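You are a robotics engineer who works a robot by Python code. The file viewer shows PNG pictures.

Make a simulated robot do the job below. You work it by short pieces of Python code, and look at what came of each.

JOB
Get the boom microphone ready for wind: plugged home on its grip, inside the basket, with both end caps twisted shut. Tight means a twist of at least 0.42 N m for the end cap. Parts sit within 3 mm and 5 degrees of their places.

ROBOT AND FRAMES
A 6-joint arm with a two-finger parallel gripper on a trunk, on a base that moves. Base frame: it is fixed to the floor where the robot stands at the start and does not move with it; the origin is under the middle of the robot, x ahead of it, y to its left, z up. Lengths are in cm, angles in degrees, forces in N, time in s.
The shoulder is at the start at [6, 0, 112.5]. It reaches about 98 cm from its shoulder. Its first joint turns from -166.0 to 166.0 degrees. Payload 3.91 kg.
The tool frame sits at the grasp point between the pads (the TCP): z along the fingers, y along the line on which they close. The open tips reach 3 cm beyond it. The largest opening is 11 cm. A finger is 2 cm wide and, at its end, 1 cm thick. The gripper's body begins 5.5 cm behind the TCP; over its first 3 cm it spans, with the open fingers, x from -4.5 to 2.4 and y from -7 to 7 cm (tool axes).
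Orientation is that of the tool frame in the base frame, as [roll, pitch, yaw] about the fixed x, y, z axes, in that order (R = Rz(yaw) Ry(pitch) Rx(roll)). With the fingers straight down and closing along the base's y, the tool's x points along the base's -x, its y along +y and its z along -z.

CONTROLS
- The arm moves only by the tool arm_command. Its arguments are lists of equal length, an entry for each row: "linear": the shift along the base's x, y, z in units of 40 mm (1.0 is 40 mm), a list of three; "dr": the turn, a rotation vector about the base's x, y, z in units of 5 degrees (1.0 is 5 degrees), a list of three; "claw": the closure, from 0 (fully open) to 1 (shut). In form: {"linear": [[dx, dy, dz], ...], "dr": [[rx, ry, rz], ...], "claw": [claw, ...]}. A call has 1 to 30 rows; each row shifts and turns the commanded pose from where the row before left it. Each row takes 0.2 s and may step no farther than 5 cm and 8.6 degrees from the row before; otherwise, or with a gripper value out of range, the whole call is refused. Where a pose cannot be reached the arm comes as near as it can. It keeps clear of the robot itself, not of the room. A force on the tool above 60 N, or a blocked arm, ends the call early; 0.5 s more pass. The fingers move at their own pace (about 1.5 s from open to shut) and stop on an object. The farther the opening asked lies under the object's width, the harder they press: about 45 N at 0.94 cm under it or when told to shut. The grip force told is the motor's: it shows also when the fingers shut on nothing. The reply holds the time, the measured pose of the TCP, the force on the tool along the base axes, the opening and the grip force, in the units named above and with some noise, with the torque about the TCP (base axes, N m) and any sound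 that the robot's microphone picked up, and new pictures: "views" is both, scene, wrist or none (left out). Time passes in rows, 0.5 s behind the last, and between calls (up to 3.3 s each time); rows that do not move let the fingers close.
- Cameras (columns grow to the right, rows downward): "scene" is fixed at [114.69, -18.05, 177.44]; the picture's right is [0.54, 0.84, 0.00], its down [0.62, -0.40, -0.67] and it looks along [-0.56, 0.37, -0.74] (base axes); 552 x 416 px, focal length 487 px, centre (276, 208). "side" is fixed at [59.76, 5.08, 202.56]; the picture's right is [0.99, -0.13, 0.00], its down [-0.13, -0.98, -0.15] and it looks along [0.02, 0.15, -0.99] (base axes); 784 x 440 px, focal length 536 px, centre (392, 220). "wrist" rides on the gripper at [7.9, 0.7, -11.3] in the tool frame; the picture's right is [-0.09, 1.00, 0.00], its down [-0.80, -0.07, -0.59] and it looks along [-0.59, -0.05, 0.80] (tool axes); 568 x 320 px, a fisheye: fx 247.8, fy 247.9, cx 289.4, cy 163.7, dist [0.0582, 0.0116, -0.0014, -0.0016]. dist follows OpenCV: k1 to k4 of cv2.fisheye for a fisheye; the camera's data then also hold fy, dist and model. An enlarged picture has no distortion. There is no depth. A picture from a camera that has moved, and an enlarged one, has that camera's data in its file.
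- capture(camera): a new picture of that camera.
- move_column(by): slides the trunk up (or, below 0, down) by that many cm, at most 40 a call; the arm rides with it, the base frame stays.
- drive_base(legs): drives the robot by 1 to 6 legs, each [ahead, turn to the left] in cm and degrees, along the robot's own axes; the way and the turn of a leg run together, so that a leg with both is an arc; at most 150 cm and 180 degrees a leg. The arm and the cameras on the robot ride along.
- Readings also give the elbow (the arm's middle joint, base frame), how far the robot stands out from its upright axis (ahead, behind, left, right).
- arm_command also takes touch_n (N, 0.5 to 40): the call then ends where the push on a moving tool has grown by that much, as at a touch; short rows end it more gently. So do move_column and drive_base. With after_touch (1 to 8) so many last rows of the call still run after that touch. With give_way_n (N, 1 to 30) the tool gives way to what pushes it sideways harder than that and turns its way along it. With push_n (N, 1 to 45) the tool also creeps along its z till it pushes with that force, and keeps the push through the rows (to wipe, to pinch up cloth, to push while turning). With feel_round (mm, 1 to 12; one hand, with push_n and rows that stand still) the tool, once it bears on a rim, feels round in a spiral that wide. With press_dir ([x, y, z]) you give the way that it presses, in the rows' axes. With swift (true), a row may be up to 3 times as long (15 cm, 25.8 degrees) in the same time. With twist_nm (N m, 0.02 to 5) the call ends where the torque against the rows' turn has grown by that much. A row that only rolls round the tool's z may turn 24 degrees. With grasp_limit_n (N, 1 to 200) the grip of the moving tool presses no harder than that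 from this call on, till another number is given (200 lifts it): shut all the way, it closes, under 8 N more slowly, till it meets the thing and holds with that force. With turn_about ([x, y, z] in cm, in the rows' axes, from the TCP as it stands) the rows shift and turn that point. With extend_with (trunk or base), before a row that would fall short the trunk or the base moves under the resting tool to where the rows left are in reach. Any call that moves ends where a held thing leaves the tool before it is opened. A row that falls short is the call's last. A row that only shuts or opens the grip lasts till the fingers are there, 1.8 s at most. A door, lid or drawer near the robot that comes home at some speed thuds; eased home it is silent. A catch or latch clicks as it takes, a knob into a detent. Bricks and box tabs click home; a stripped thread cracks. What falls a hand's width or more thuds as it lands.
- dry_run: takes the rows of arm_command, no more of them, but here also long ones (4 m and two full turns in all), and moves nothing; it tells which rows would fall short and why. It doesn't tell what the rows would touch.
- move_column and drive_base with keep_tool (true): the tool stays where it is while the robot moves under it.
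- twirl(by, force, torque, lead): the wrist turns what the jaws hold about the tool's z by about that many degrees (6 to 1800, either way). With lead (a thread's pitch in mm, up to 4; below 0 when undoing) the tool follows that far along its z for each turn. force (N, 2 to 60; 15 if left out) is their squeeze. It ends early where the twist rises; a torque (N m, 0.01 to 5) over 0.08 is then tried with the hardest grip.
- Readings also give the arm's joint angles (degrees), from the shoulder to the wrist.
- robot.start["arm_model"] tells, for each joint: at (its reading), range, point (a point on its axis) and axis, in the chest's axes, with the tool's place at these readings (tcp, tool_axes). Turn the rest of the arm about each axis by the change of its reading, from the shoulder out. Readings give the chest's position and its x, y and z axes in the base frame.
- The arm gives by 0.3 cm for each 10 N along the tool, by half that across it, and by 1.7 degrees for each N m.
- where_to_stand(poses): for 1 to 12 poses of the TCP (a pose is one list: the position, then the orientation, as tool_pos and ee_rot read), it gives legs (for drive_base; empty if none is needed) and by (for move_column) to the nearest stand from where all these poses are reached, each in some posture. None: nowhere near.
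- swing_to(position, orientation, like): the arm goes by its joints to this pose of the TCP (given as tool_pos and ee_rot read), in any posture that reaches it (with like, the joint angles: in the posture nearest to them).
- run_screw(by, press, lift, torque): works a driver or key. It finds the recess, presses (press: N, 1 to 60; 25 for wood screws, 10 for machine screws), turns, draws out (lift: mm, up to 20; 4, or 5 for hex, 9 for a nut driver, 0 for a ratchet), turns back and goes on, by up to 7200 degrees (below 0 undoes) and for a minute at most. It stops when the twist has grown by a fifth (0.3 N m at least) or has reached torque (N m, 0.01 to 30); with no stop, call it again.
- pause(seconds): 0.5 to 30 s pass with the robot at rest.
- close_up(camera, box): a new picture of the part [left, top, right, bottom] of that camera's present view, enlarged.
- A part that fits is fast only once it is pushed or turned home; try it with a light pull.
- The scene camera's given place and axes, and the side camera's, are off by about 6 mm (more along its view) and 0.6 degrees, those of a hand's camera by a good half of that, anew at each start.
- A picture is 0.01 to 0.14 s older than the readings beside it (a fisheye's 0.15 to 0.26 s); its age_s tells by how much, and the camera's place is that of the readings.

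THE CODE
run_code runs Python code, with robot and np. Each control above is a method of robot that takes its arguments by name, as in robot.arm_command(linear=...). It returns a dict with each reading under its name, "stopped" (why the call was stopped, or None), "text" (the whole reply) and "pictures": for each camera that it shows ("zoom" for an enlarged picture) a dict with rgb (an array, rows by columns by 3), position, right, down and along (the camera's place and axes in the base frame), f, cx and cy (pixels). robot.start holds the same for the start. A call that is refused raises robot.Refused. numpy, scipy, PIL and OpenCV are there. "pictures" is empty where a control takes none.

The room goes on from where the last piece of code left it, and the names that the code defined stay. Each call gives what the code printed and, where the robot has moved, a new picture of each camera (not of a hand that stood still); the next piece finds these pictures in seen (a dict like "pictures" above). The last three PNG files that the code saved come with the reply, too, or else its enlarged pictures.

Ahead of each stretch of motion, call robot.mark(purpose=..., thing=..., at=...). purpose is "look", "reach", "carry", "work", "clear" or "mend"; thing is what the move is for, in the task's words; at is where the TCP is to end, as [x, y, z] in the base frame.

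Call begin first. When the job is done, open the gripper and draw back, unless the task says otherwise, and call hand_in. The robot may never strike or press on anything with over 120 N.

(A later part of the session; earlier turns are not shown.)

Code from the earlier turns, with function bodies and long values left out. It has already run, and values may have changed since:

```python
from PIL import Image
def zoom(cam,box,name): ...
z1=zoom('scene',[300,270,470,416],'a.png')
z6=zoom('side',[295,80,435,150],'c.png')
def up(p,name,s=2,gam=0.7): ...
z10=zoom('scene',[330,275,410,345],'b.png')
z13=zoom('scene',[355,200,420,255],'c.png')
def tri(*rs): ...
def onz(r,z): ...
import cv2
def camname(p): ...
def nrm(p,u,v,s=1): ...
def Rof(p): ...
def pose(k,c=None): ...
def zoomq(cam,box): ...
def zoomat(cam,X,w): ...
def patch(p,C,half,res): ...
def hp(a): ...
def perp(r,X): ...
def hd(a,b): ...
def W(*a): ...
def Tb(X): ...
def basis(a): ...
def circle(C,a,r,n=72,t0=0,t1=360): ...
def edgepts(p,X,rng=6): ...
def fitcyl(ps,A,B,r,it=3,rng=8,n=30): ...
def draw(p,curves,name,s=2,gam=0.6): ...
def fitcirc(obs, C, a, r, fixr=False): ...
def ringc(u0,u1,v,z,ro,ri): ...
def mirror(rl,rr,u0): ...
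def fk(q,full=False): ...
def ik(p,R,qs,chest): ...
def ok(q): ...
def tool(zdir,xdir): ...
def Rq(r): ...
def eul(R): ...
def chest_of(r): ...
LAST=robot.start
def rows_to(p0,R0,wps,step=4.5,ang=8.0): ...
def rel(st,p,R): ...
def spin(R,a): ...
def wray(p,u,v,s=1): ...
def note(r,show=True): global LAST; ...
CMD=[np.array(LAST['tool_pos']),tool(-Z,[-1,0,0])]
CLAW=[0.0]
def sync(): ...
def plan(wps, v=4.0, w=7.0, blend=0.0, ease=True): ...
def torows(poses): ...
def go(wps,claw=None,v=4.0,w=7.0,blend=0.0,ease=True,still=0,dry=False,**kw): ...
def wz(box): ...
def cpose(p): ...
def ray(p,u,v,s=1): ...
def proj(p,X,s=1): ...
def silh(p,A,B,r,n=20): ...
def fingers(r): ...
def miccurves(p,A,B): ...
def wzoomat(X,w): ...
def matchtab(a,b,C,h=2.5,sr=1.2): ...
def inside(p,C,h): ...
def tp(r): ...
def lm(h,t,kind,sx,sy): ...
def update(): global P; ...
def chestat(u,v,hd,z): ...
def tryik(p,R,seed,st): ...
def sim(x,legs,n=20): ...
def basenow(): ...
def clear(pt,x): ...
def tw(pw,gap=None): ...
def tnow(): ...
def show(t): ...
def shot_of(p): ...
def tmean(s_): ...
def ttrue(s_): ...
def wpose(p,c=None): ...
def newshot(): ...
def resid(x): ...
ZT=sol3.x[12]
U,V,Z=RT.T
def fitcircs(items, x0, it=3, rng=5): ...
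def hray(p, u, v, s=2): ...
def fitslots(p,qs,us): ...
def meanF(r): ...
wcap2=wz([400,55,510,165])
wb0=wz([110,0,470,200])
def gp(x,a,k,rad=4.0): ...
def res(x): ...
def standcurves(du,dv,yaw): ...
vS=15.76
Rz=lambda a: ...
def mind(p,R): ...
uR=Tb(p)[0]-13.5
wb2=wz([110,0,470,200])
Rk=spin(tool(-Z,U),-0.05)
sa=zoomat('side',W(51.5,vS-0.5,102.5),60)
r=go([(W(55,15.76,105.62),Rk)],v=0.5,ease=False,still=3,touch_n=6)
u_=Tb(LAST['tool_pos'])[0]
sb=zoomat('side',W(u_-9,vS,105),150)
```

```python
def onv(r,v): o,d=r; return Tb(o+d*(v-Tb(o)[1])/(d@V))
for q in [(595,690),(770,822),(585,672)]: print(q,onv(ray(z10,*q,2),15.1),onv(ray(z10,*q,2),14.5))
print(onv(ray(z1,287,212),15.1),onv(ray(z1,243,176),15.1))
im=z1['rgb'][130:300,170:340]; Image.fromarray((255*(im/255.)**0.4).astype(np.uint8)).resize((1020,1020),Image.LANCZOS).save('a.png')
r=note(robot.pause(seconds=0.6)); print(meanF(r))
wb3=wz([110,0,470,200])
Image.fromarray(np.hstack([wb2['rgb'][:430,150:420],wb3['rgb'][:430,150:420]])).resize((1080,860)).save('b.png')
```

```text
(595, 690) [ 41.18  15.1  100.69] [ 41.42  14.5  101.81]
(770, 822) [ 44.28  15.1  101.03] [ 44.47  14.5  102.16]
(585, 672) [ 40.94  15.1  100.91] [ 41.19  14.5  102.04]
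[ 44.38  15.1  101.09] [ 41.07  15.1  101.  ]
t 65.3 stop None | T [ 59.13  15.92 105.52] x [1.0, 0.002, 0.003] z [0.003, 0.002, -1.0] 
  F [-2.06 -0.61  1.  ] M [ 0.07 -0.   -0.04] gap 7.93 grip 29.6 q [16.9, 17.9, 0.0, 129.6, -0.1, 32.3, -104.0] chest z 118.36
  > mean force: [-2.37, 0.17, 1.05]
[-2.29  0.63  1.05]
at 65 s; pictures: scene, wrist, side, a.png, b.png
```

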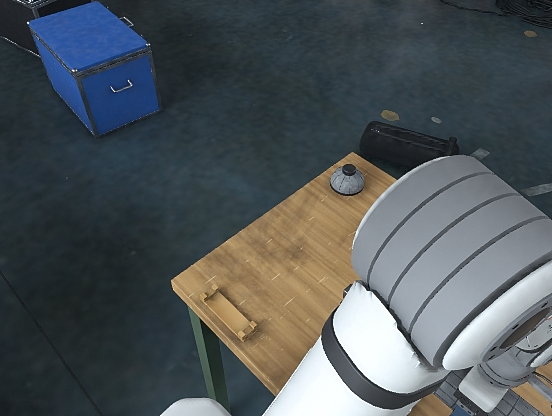

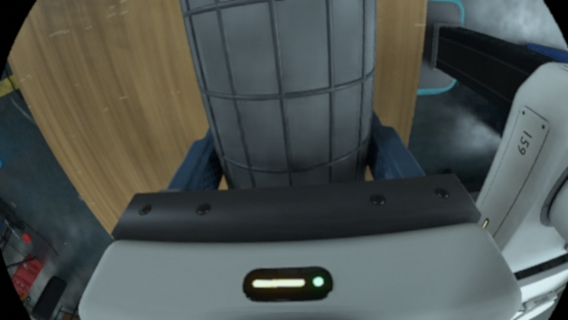

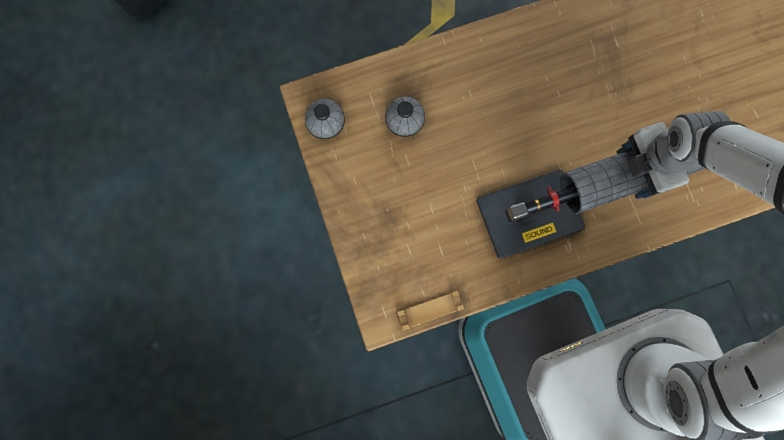

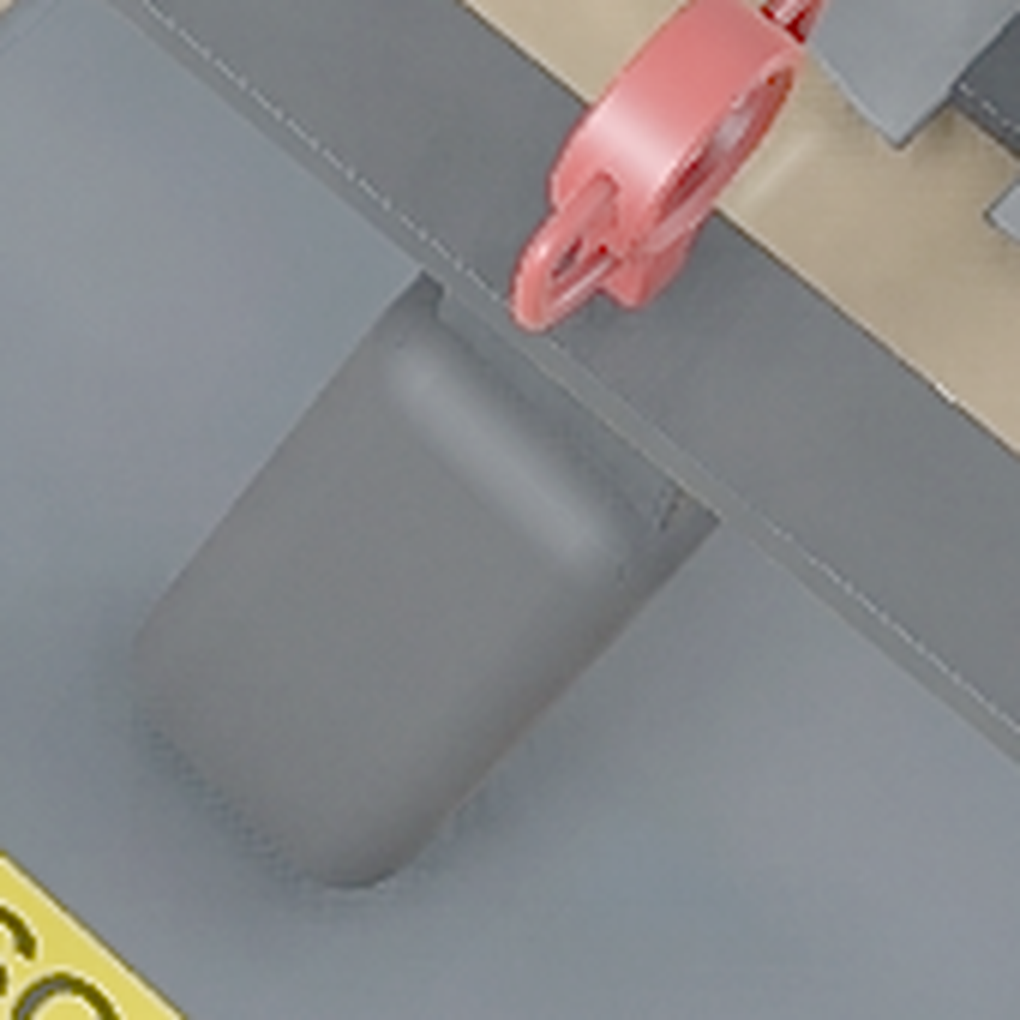

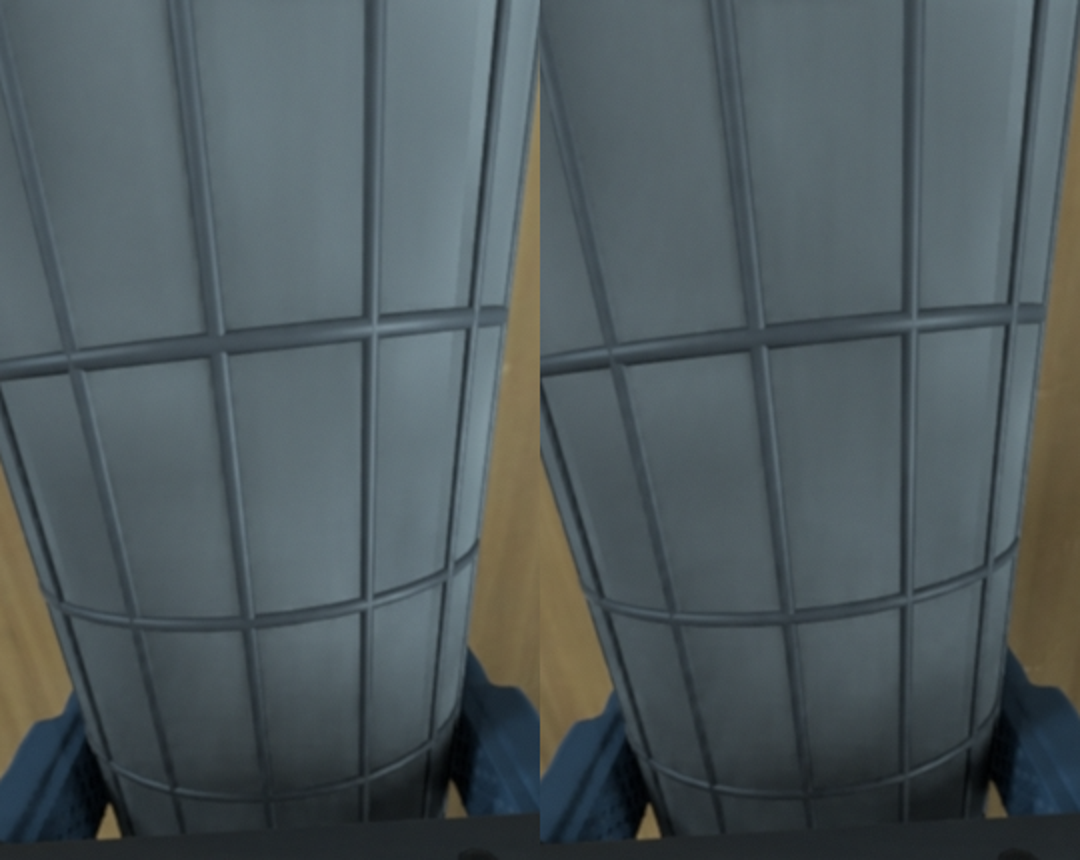

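```python
CMD[0]=W(59.2,15.775,105.61); CMD[1]=Rk
r=go([(W(58.9,15.79,105.75),Rk),(W(53.5,15.79,105.75),Rk)],v=0.45,ease=False,still=3,touch_n=9)
print(meanF(r)); show(tnow()); u_=Tb(LAST['tool_pos'])[0]
def bview(name):
    u_=Tb(LAST['tool_pos'])[0]; sb=zoomat('side',W(u_-9,vS,105),150)
    draw(sb,[np.array([W(u_-13.5,vS,109.24),W(u_,vS,109.24)]),*silh(sb,W(u_-13.5,vS,105.24),W(u_,vS,105.24),3.98),circle(W(u_-13.5,vS,105.24),U,3.97)]+standcurves(-0.38,0.05,0)[:1],name,2,0.5); return sb
sb=bview('b.png')
```

```text
t 68.7 stop None | T [ 53.49  16.   105.64] x [1.0, 0.001, -0.003] z [-0.003, -0.0, -1.0] 
  F [ 0.8  -1.08 -3.1 ] M [ 0.01 -0.2  -0.04] gap 7.93 grip 30.3 q [8.8, 16.9, 0.0, 130.9, 0.3, 32.2, -96.3] chest z 118.36
  > mean force: [0.16, -0.9, -2.56]
  > joints allow a turn about the tool's z of: [270.0, -70.0]
[-0.02 -0.91 -2.56]
  cam-derived T [ 53.38  15.86 105.63] x [1.0, 0.0014, -0.0031] z [-0.0031, -0.0028, -1.0]
at 69 s; pictures: scene, wrist, side, b.png
```

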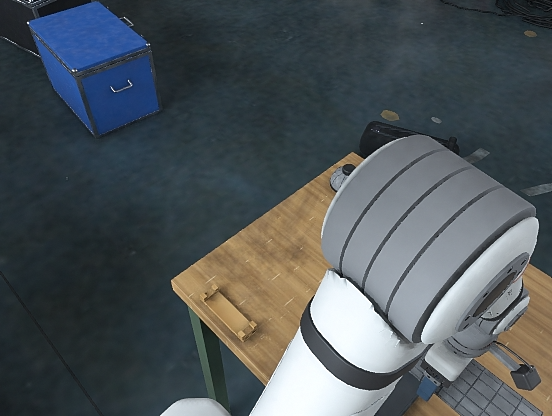

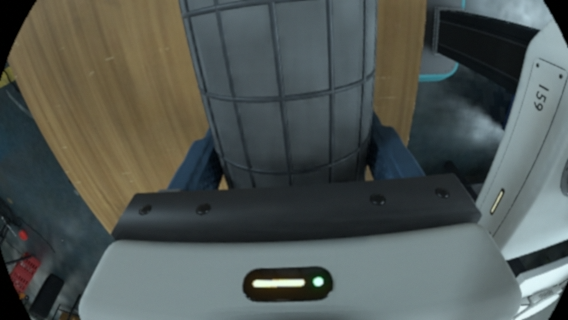

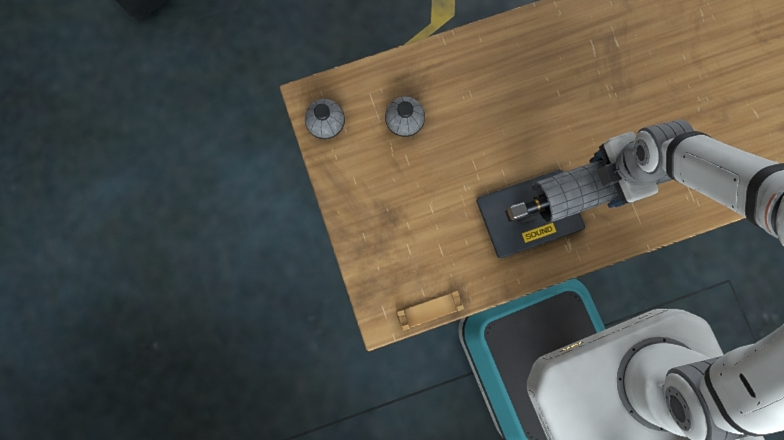

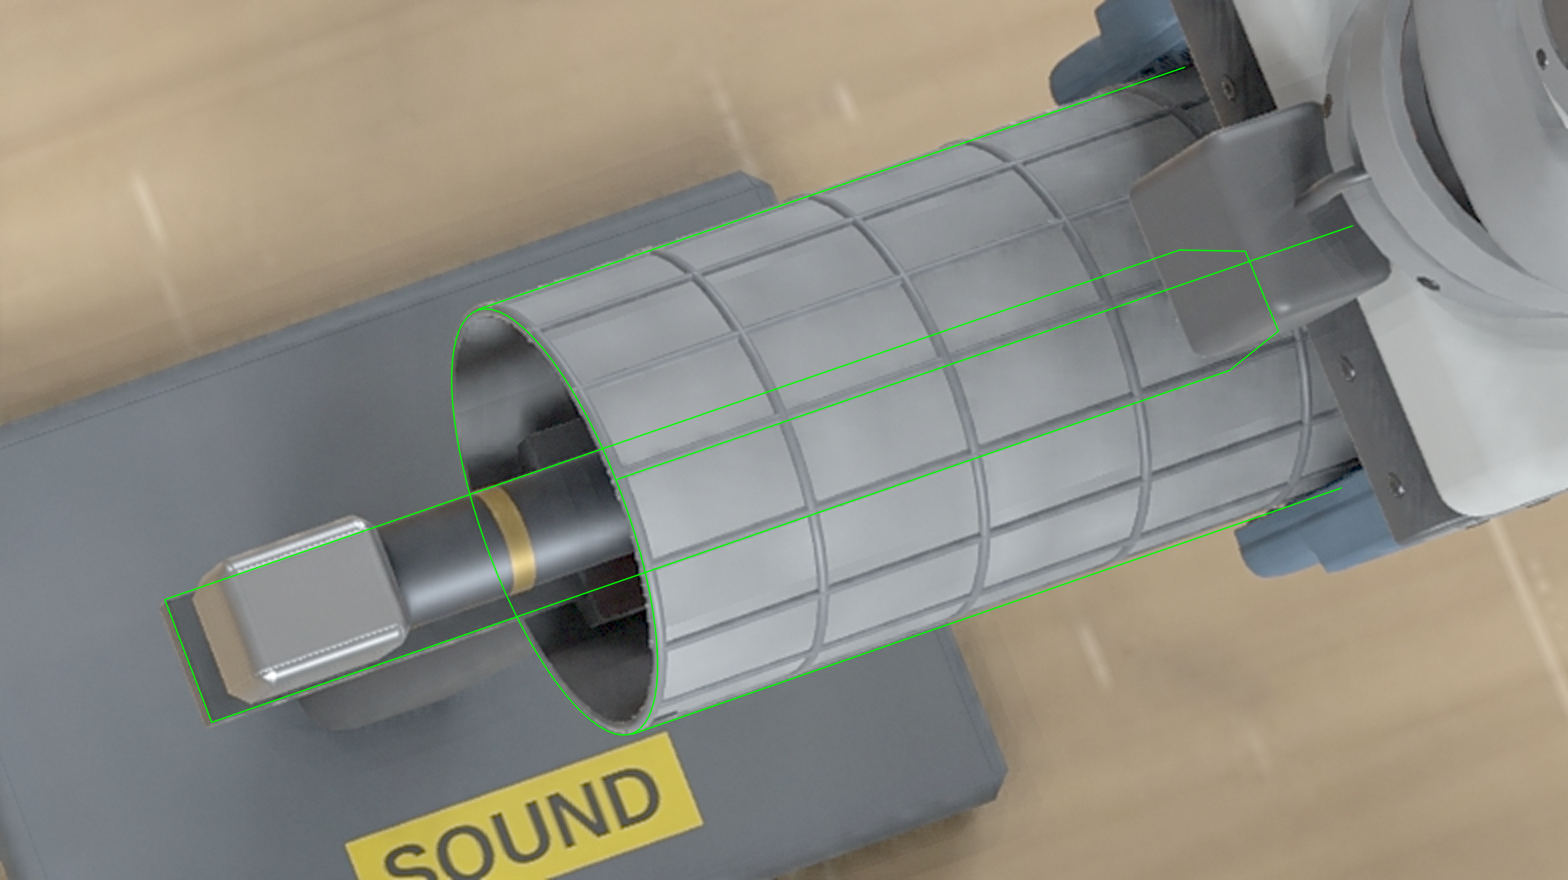

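```python
r=go([(W(53,15.76,105.71),Rk),(W(47.5,15.76,105.71),Rk)],v=0.5,ease=False,touch_n=9)
if not r['stopped']:
    r=go([(W(44.6,15.76,105.71),Rk)],v=0.22,ease=False,still=2,touch_n=9)
print(meanF(r)); show(tnow())
sb=bview('b.png')
```

```text
t 71.8 stop None | T [ 47.49  15.86 105.7 ] x [1.0, 0.001, -0.005] z [-0.005, 0.002, -1.0] 
  F [-0.92  0.49 -2.1 ] M [ 0.05 -0.01  0.01] gap 7.93 grip 30.4 q [-0.2, 16.7, 0.0, 131.4, 0.5, 31.9, -87.4] chest z 118.36
  > joints allow a turn about the tool's z of: [260.0, -80.0]
t 74.6 stop stopped in row 11: the force on the tool changed by as much as was asked; the commanded pose now lies on the row's line, as far along as the tool got | T [ 45.65  15.73 105.57] x [1.0, 0.001, -0.005] z [-0.005, 0.002, -1.0] 
  F [ 0.1  -0.02  2.2 ] M [ 0.03 -0.33 -0.05] gap 7.93 grip 30.3 q [-3.0, 16.8, 0.0, 131.3, 0.5, 31.8, -84.5] chest z 118.36
  > joints allow a turn about the tool's z of: [250.0, -90.0]
  > stopped in row 11: the force on the tool changed by as much as was asked; the commanded pose now lies on the row's line, as far along as the tool got
None
  cam-derived T [ 45.47  15.78 105.54] x [1.0, 0.0006, -0.0046] z [-0.0046, 0.0005, -1.0]
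at 75 s; pictures: scene, wrist, side, b.png
```

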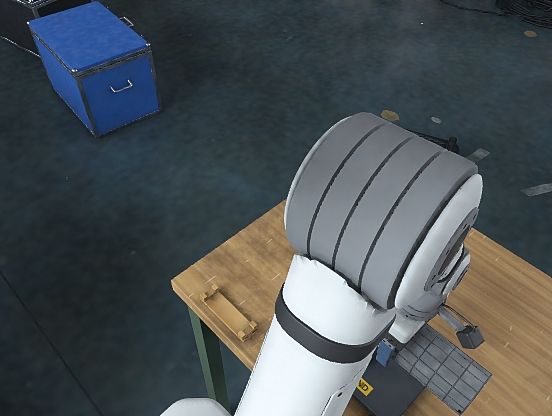

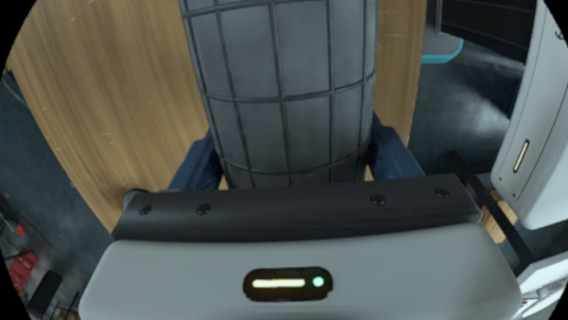

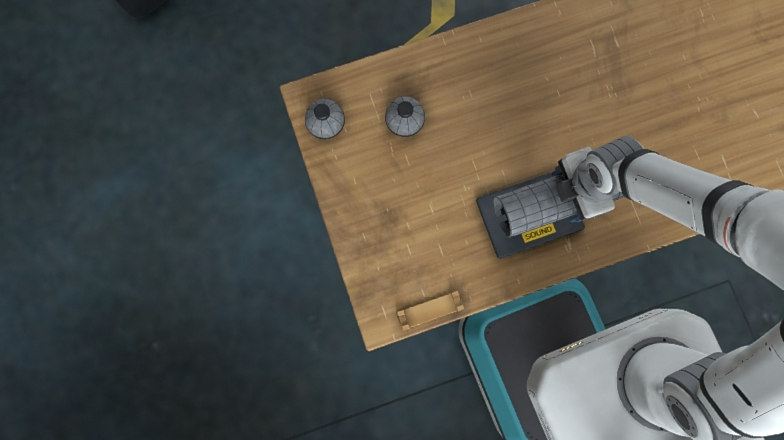

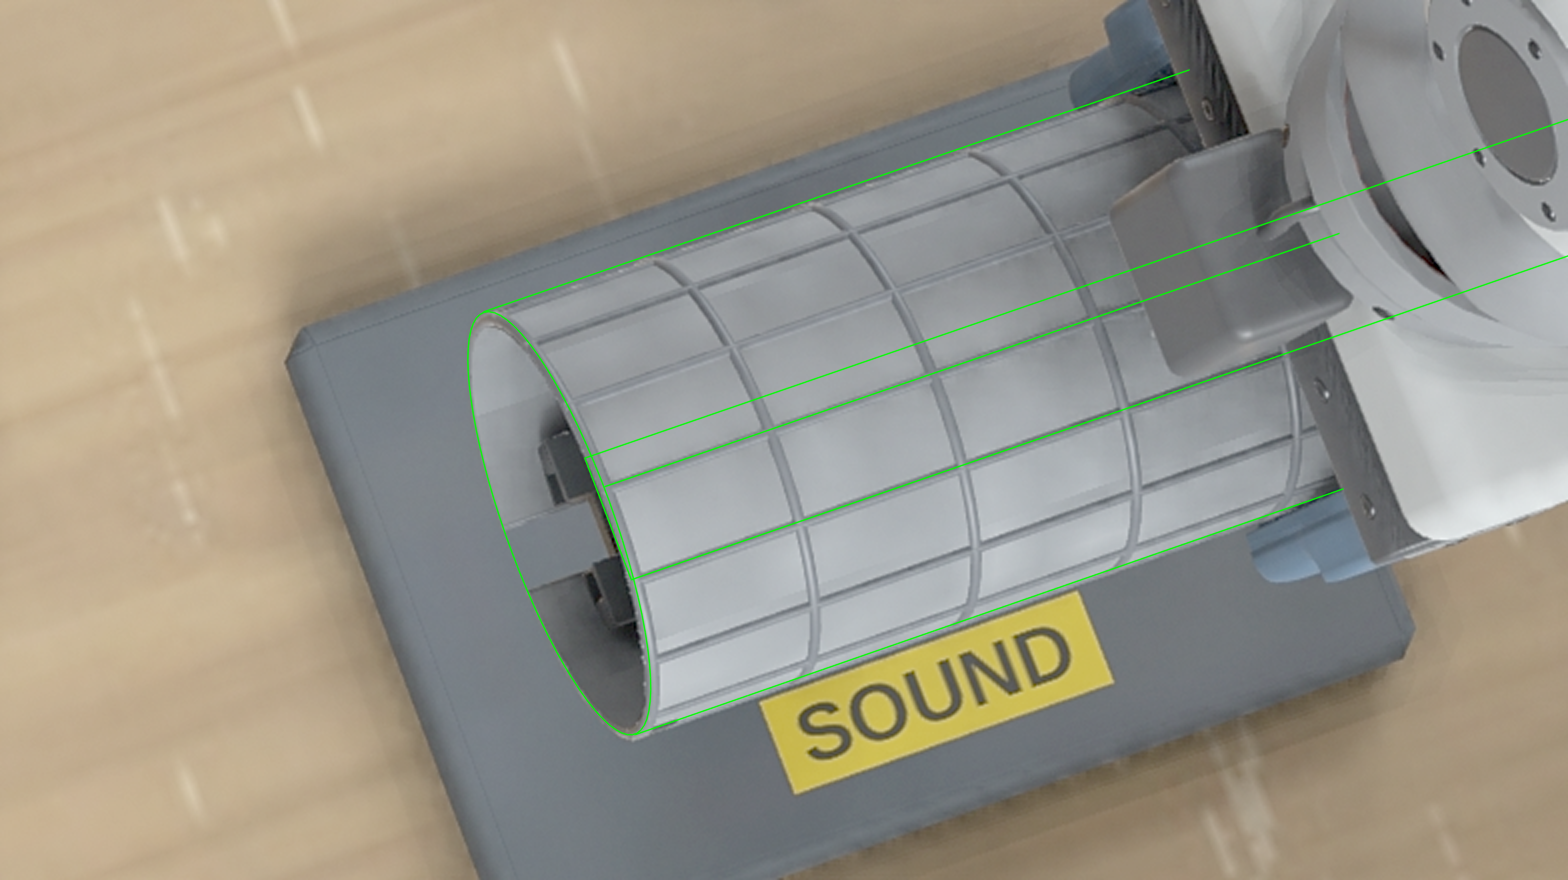

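```python
CMD[0]=W(45.65,15.76,105.71); CMD[1]=Rk
r=go([(W(45.1,15.76,105.74),Rk)],v=0.12,ease=False,still=2)
print(meanF(r)); show(tnow())
sb2=zoomat('side',W(36.65,vS,105),150); up(sb2,'a.png',2,0.5)
```

```text
t 76.1 stop None | T [ 45.54  15.73 105.59] x [1.0, 0.001, -0.002] z [-0.002, 0.002, -1.0] 
  F [10.79 -0.13  0.9 ] M [ 0.03 -0.16 -0.04] gap 7.93 grip 30.0 q [-3.3, 16.8, 0.0, 131.2, 0.1, 31.8, -83.9] chest z 118.33
  > mean force: [11.22, 2.58, 0.81]
  > joints allow a turn about the tool's z of: [250.0, -90.0]
[11.51  0.32  0.81]
  cam-derived T [ 45.39  15.76 105.59] x [1.0, 0.0013, -0.0025] z [-0.0025, 0.0013, -1.0]
at 76 s; pictures: scene, wrist, side, a.png
```

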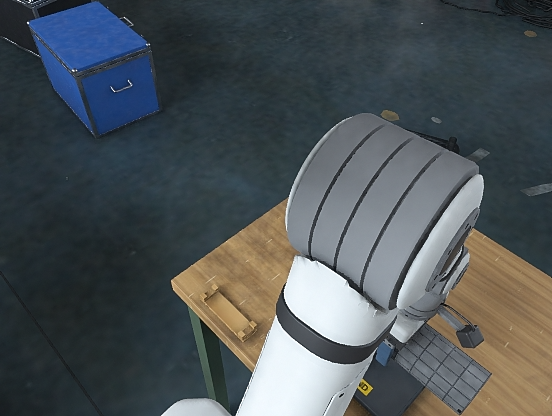

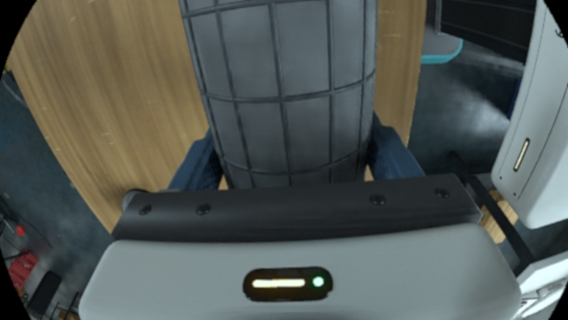

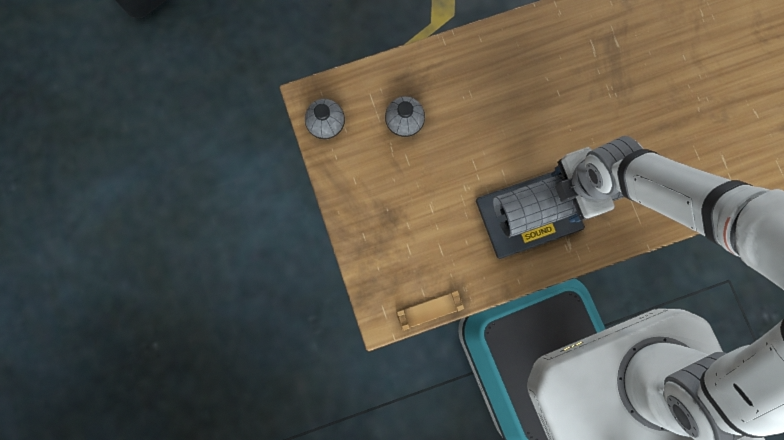

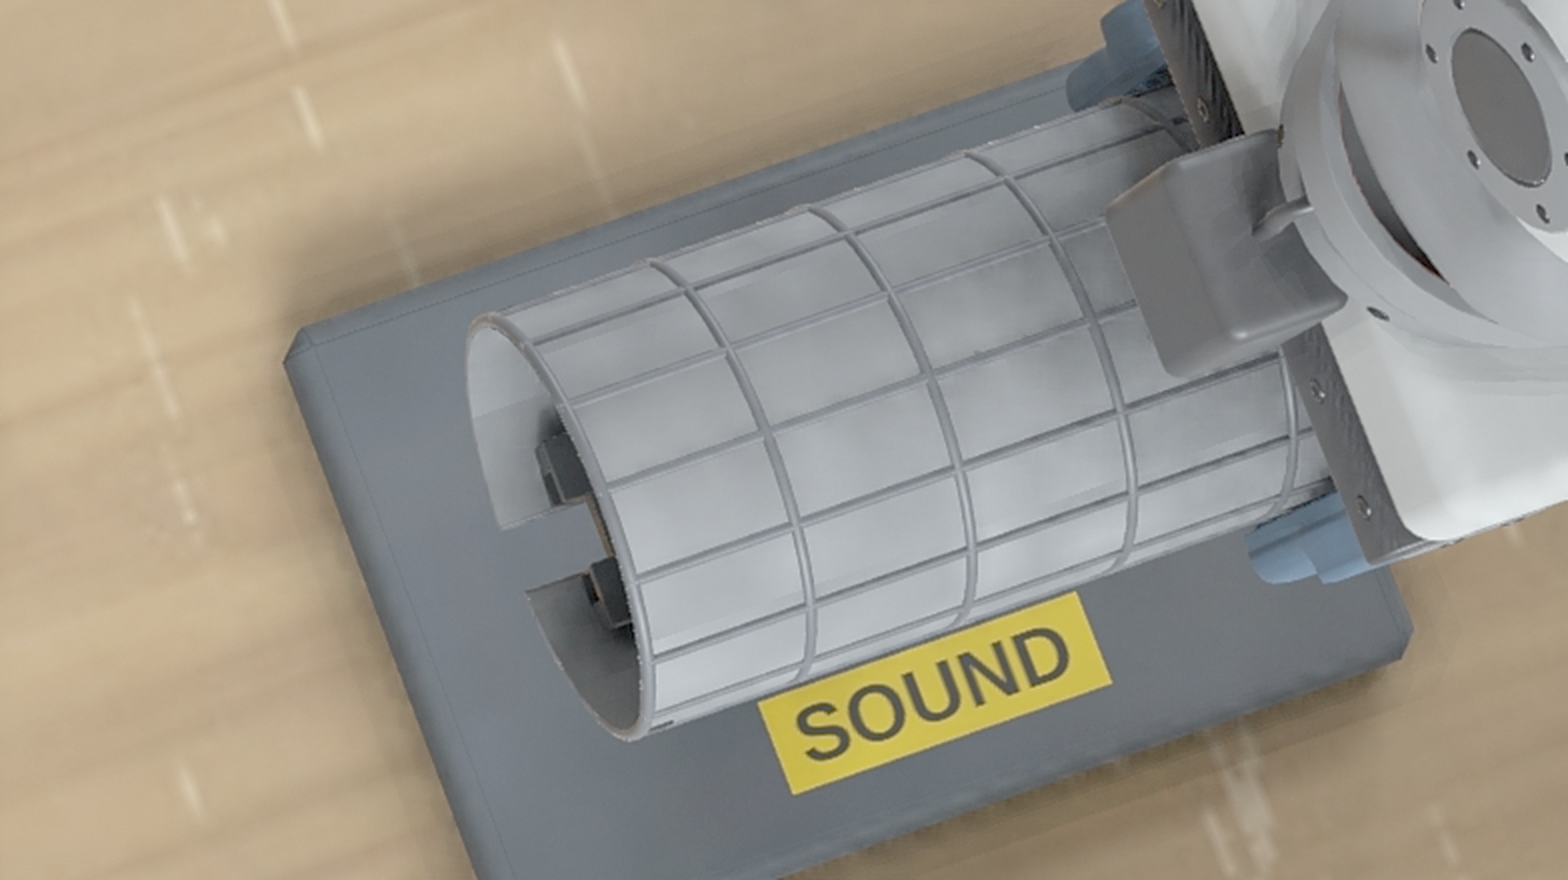

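```python
r=go([(W(45.85,15.76,105.74),Rk)],v=0.2,ease=False,still=2)
print(meanF(r)); show(tnow())
sb3=zoomat('side',W(36.65,vS,105),150)
def shift(a,b,box):
    l,t,rr,bb=box; A=cv2.cvtColor(a['rgb'],cv2.COLOR_RGB2GRAY).astype(np.float32)[t:bb,l:rr]; B=cv2.cvtColor(b['rgb'],cv2.COLOR_RGB2GRAY).astype(np.float32)[t:bb,l:rr]
    M=np.eye(2,3,dtype=np.float32); cv2.findTransformECC(A,B,M,cv2.MOTION_TRANSLATION,(3,200,1e-6),None,5); return M[:,2]/a['f']*97
print('basket',shift(sb2,sb3,(330,130,520,280)),'stand',shift(sb2,sb3,(380,330,560,400)))
up(sb3,'a.png',2,0.5)
```

```text
t 77.4 stop None | T [ 46.03  15.85 105.56] x [1.0, 0.001, -0.005] z [-0.005, 0.002, -1.0] 
  F [ 0.14 -0.84  0.9 ] M [ 0.04 -0.15 -0.04] gap 7.93 grip 29.9 q [-2.5, 16.8, 0.0, 131.3, 0.5, 31.8, -85.0] chest z 118.28
  > mean force: [-0.08, -0.01, 0.16]
  > joints allow a turn about the tool's z of: [250.0, -80.0]
[-0.08  0.01  0.16]
  cam-derived T [ 45.86  15.72 105.53] x [1.0, 0.0016, -0.0056] z [-0.0056, 0.0012, -1.0]
basket [ 0.34 -0.13] stand [-0.02  0.01]
at 77 s; pictures: scene, wrist, side, a.png
```

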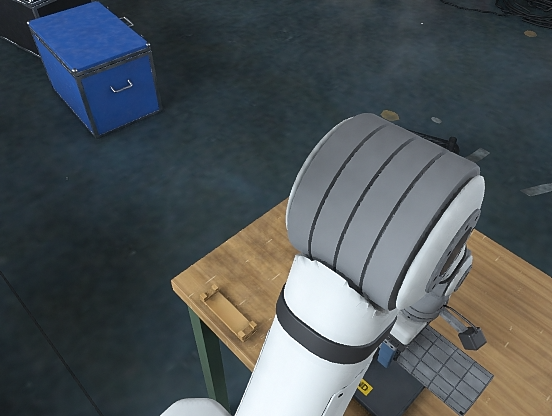

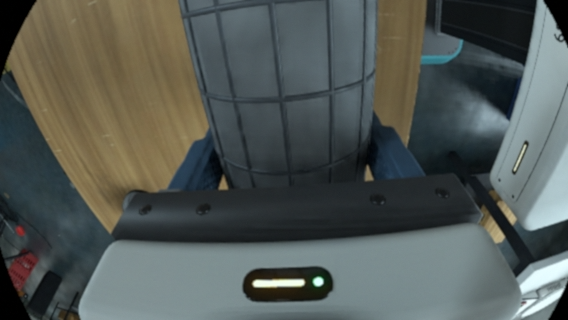

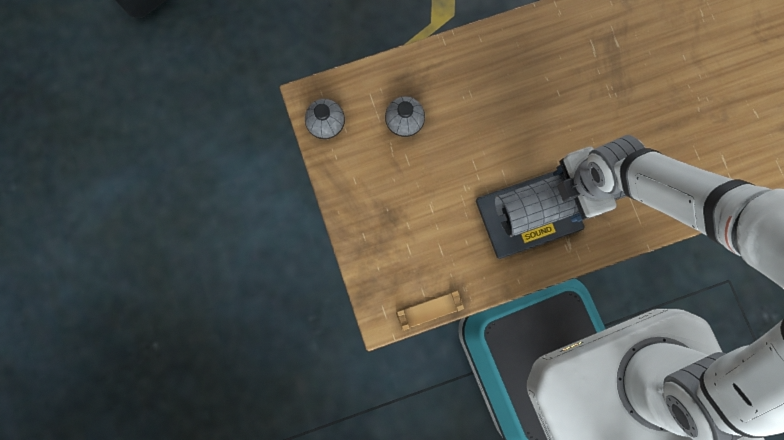

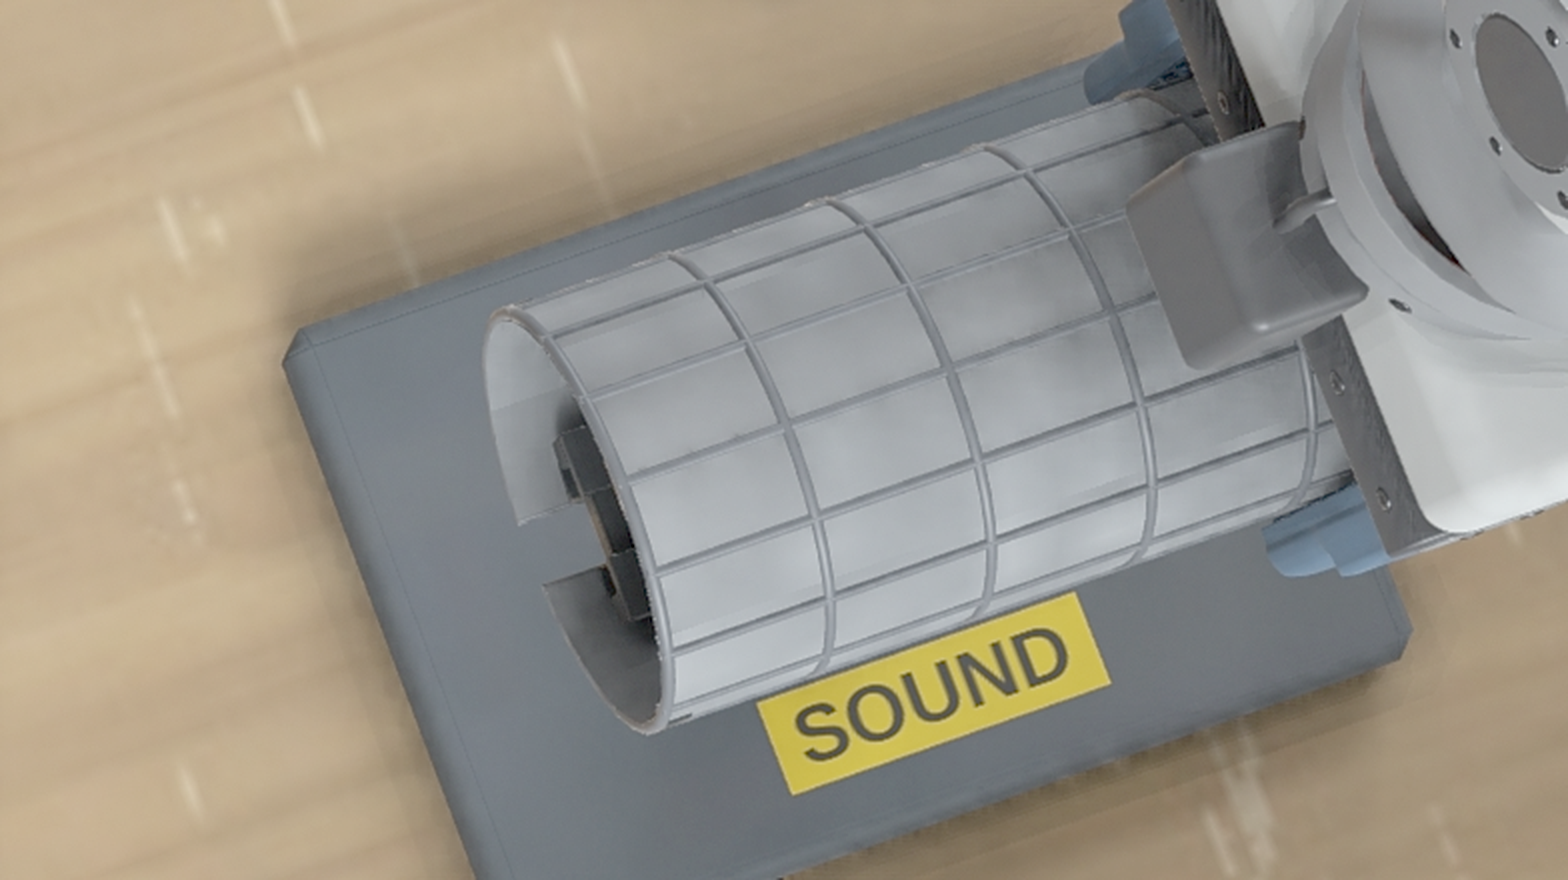

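```python
r=go([(W(45.3,15.76,105.72),Rk)],v=0.2,ease=False,still=2)
print(meanF(r))
sb4=zoomat('side',W(36.65,vS,105),150)
print('basket',shift(sb2,sb4,(330,130,520,280)),'stand',shift(sb2,sb4,(380,330,560,400)))
def capcurves(c,h=5.95,rk=1.7,R0=4.42):
    b=np.array([c[0],c[1],ZT]); f=lambda z,r:circle(W(b+[0,0,z]),Z,r)
    return [f(0,R0),f(0.8,R0),f(h,rk-0.2),f(h-0.2,rk),f(h-1.3,rk)]
c2=[23.87,45.19];c1=[6.94,50.35]
draw(z13,capcurves(c2),'a.png');draw(z6,capcurves(c2)+capcurves(c1),'b.png');draw(wcap2,capcurves(c2),'c.png')
```

```text
t 78.5 stop None | T [ 45.65  15.79 105.7 ] x [1.0, -0.001, -0.005] z [-0.005, 0.002, -1.0] 
  F [ 3.49 -0.4  -0.3 ] M [-0.02  0.18  0.13] gap 7.93 grip 29.3 q [-3.1, 16.8, 0.0, 131.2, 0.5, 31.8, -84.4] chest z 118.28
  > mean force: [3.32, 0.48, 0.72]
  > joints allow a turn about the tool's z of: [250.0, -90.0]
[ 3.35 -0.18  0.72]
basket [-0.02 -0.01] stand [-0.02  0.01]
at 79 s; pictures: scene, wrist, side, a.png, b.png, c.png
```

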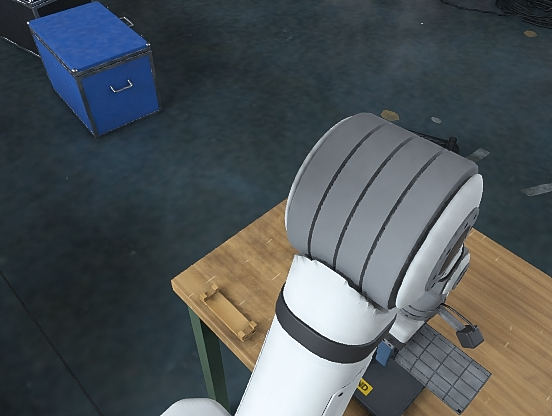

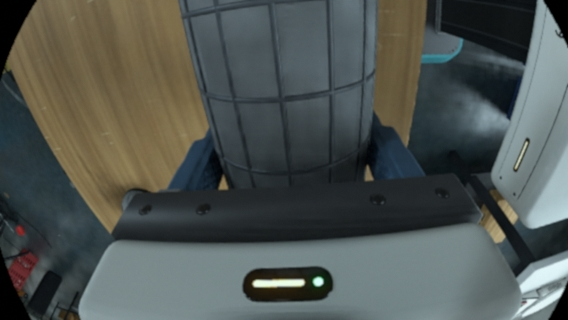

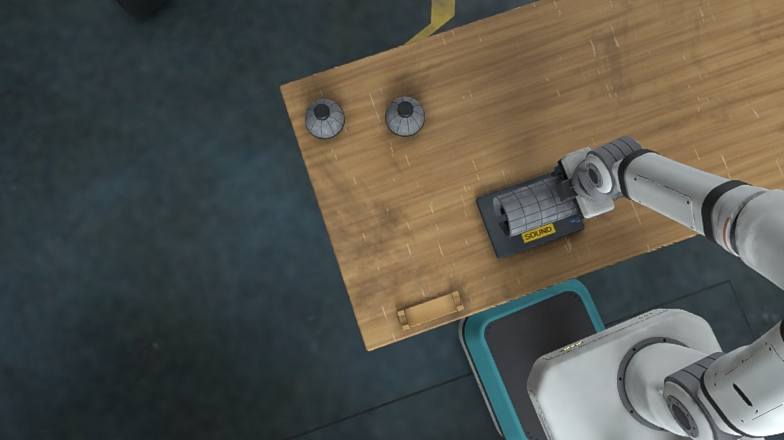

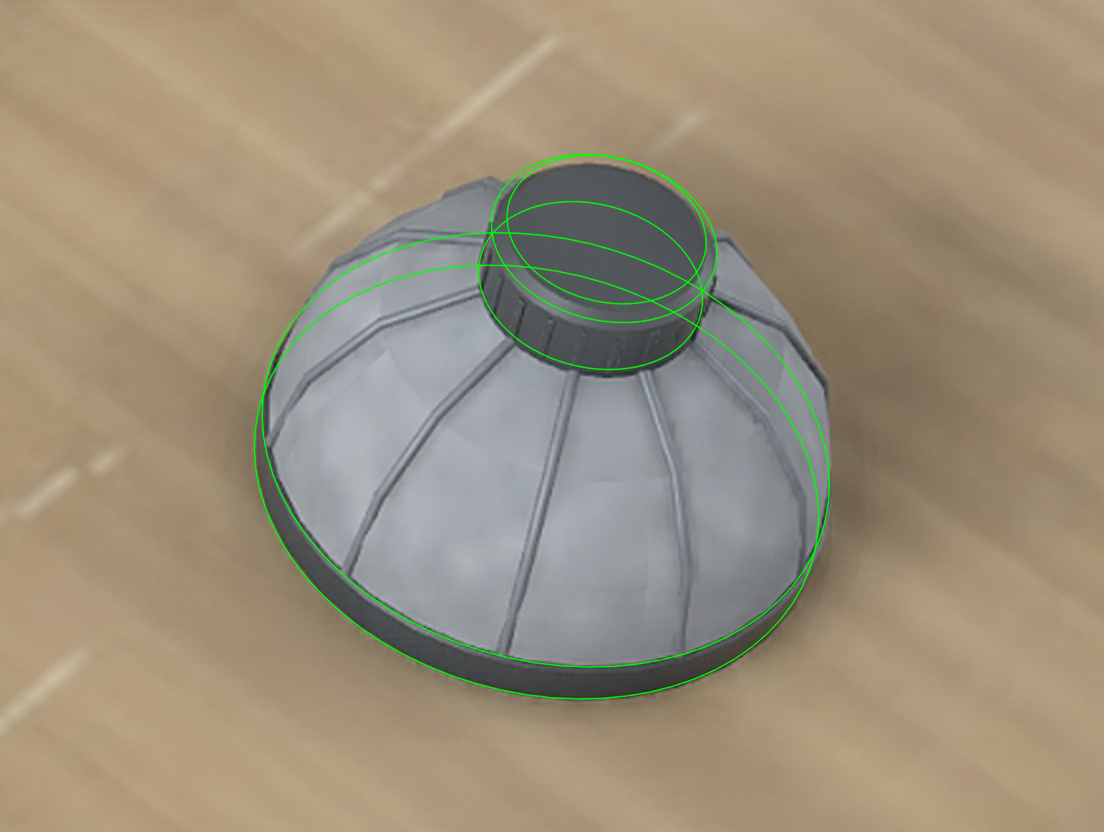

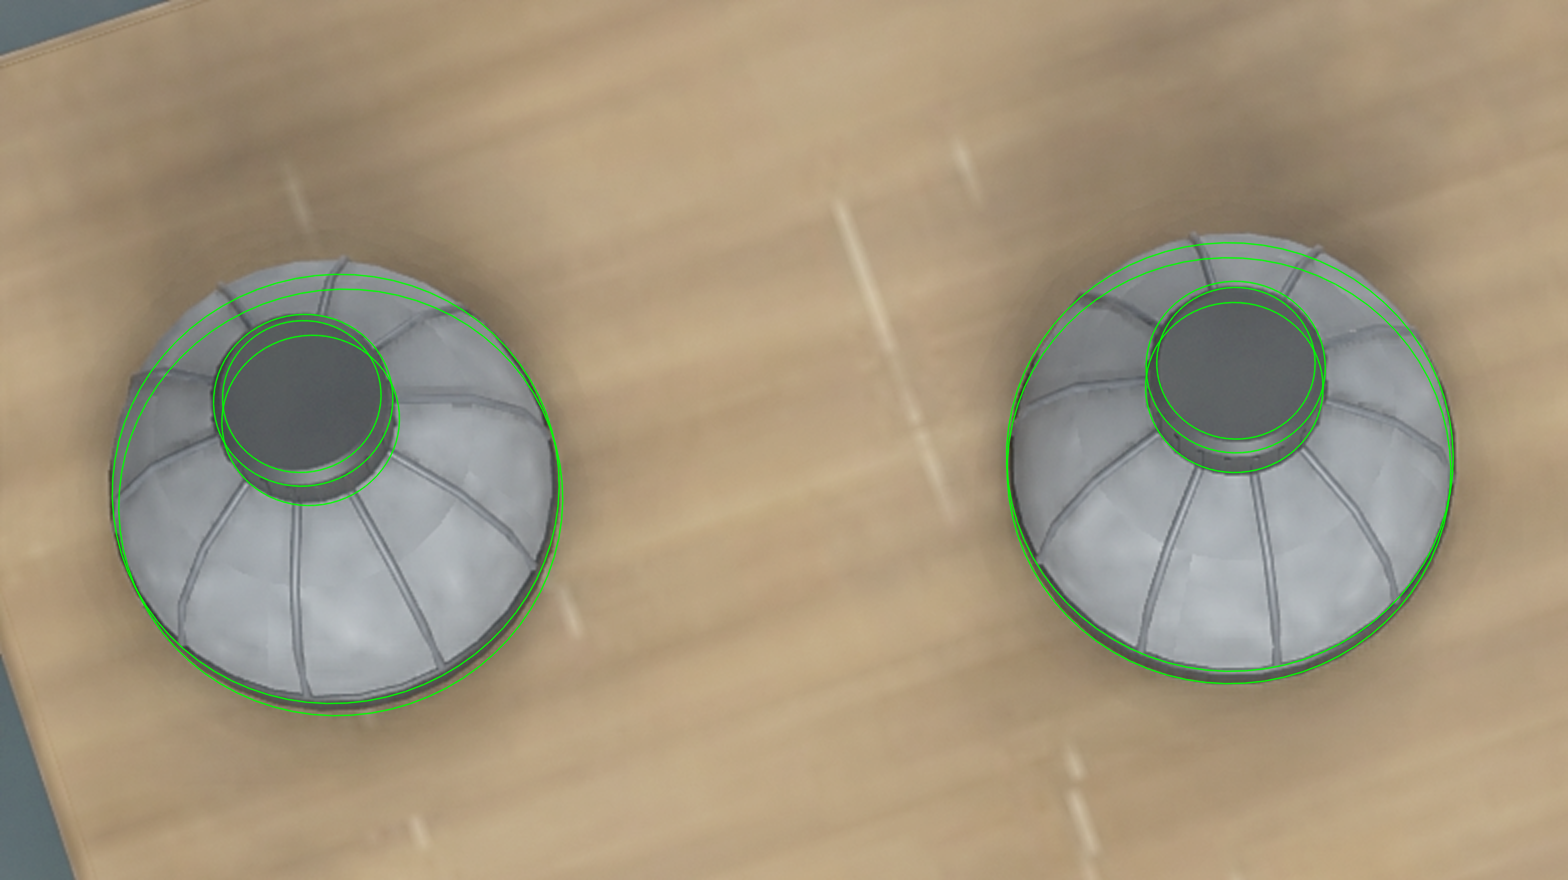

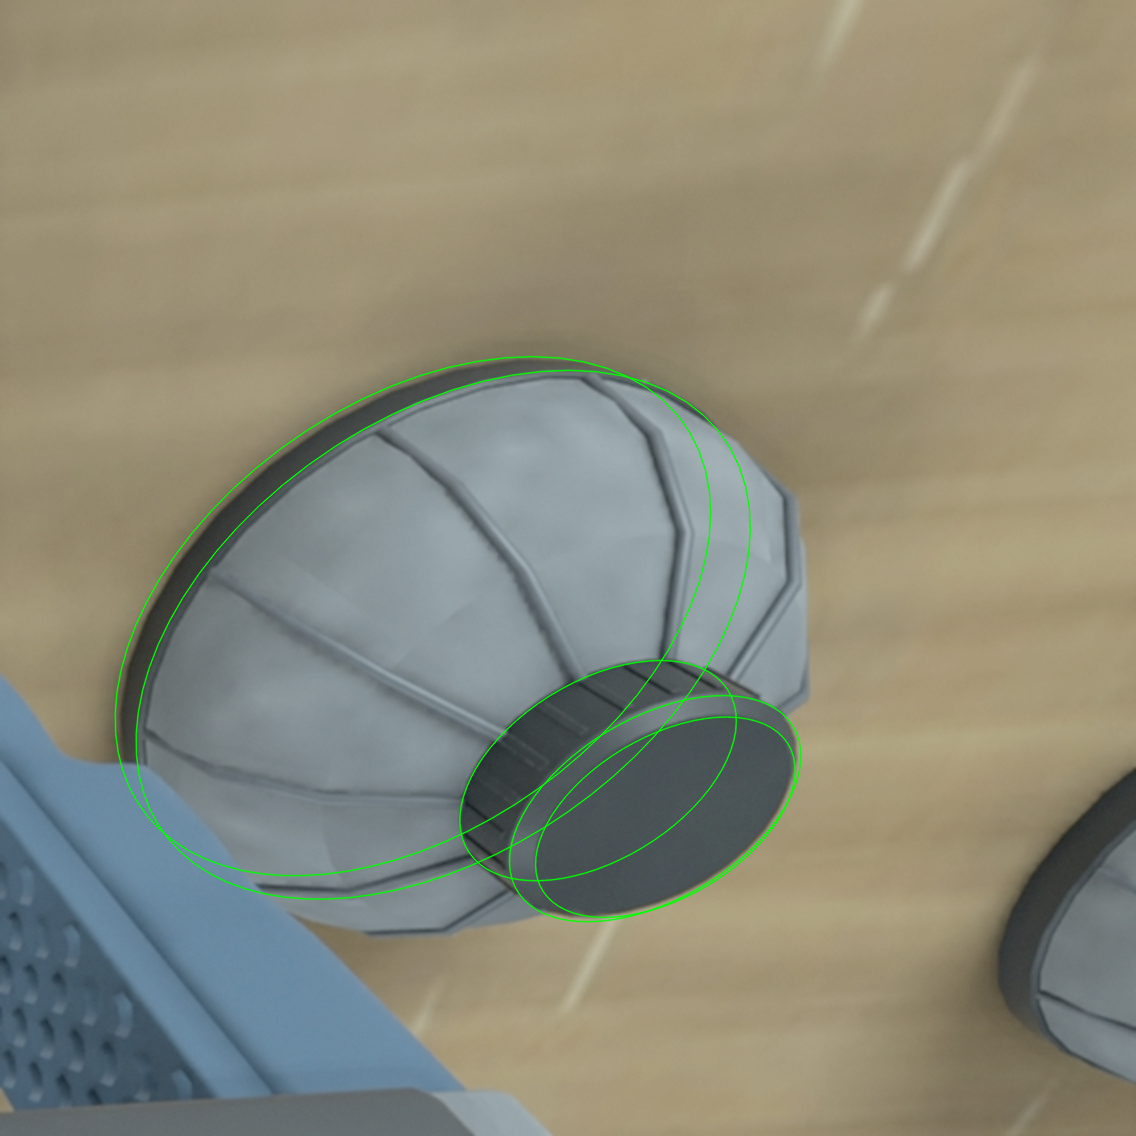

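```python
c2=[23.87,45.2];c1=[6.89,50.43]
Rc=tool(-Z,U)
robot.mark(purpose='clear',thing='basket',at=W(45.5,15.8,114).tolist())
r=note(robot.arm_command(linear=[[0.1*U[0]/4,0.1*U[1]/4,0]],dr=[[0,0,0]],claw=[0.0])); CLAW[0]=0; CMD[0]=CMD[0]+0.1*U
if r['finger_gap']<10.3: r=note(robot.arm_command(linear=[[0,0,0]],dr=[[0,0,0]],claw=[0.0]))
wps=[(W(45.4,15.76,115.5),Rc),(W(36,29,114),Rc),(W(c2[0],c2[1],104),Rc),(W(c2[0],c2[1]-0.1,99.0),Rc)]
go(wps,blend=0.9,dry=True)
robot.mark(purpose='reach',thing='front end cap',at=W(*c2,95.5).tolist())
r=go(wps,blend=0.9,claw=lambda n:np.interp(np.arange(n),[0,6,12,n],[0,0,0.5,0.5]),still=1)
show(tnow()); S5=newshot()
wk=wz([190,20,400,200]); draw(wk,capcurves(c2,5.85)+fingers(LAST),'a.png')
sB=zoomat('side',W(45.6,vS,105),190); up(sB,'b.png',2,0.55)
zB_=zoomat('scene',W(57,vS,105),100); up(zB_,'c.png',2,0.5)
```

```text
t 79.5 stop None | T [ 45.65  15.79 105.67] x [1.0, -0.001, -0.005] z [-0.005, 0.002, -1.0] 
  F [0.41 0.02 0.1 ] M [-0.02  0.   -0.01] gap 10.97 grip 0.1 q [-3.1, 16.9, 0.0, 131.2, 0.5, 31.8, -84.5] chest z 118.28
  > joints allow a turn about the tool's z of: [250.0, -90.0]
15 rows: every row is in reach
t 83.0 stop None | T [23.94 45.25 98.95] x [1.0, 0.001, 0.003] z [0.003, 0.002, -1.0] 
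  F [ 0.06  0.8  -0.7 ] M [-0.02  0.01  0.01] gap 5.59 grip 0.2 q [-18.1, 63.1, 0.0, 54.3, -0.2, 62.8, -69.0] chest z 118.28
  > joints allow a turn about the tool's z of: [240.0, -100.0]
  cam-derived T [23.83 45.13 98.91] x [1.0, 0.0005, 0.0032] z [0.0032, -0.0017, -1.0]
at 83 s; pictures: scene, wrist, side, a.png, b.png, c.png
```

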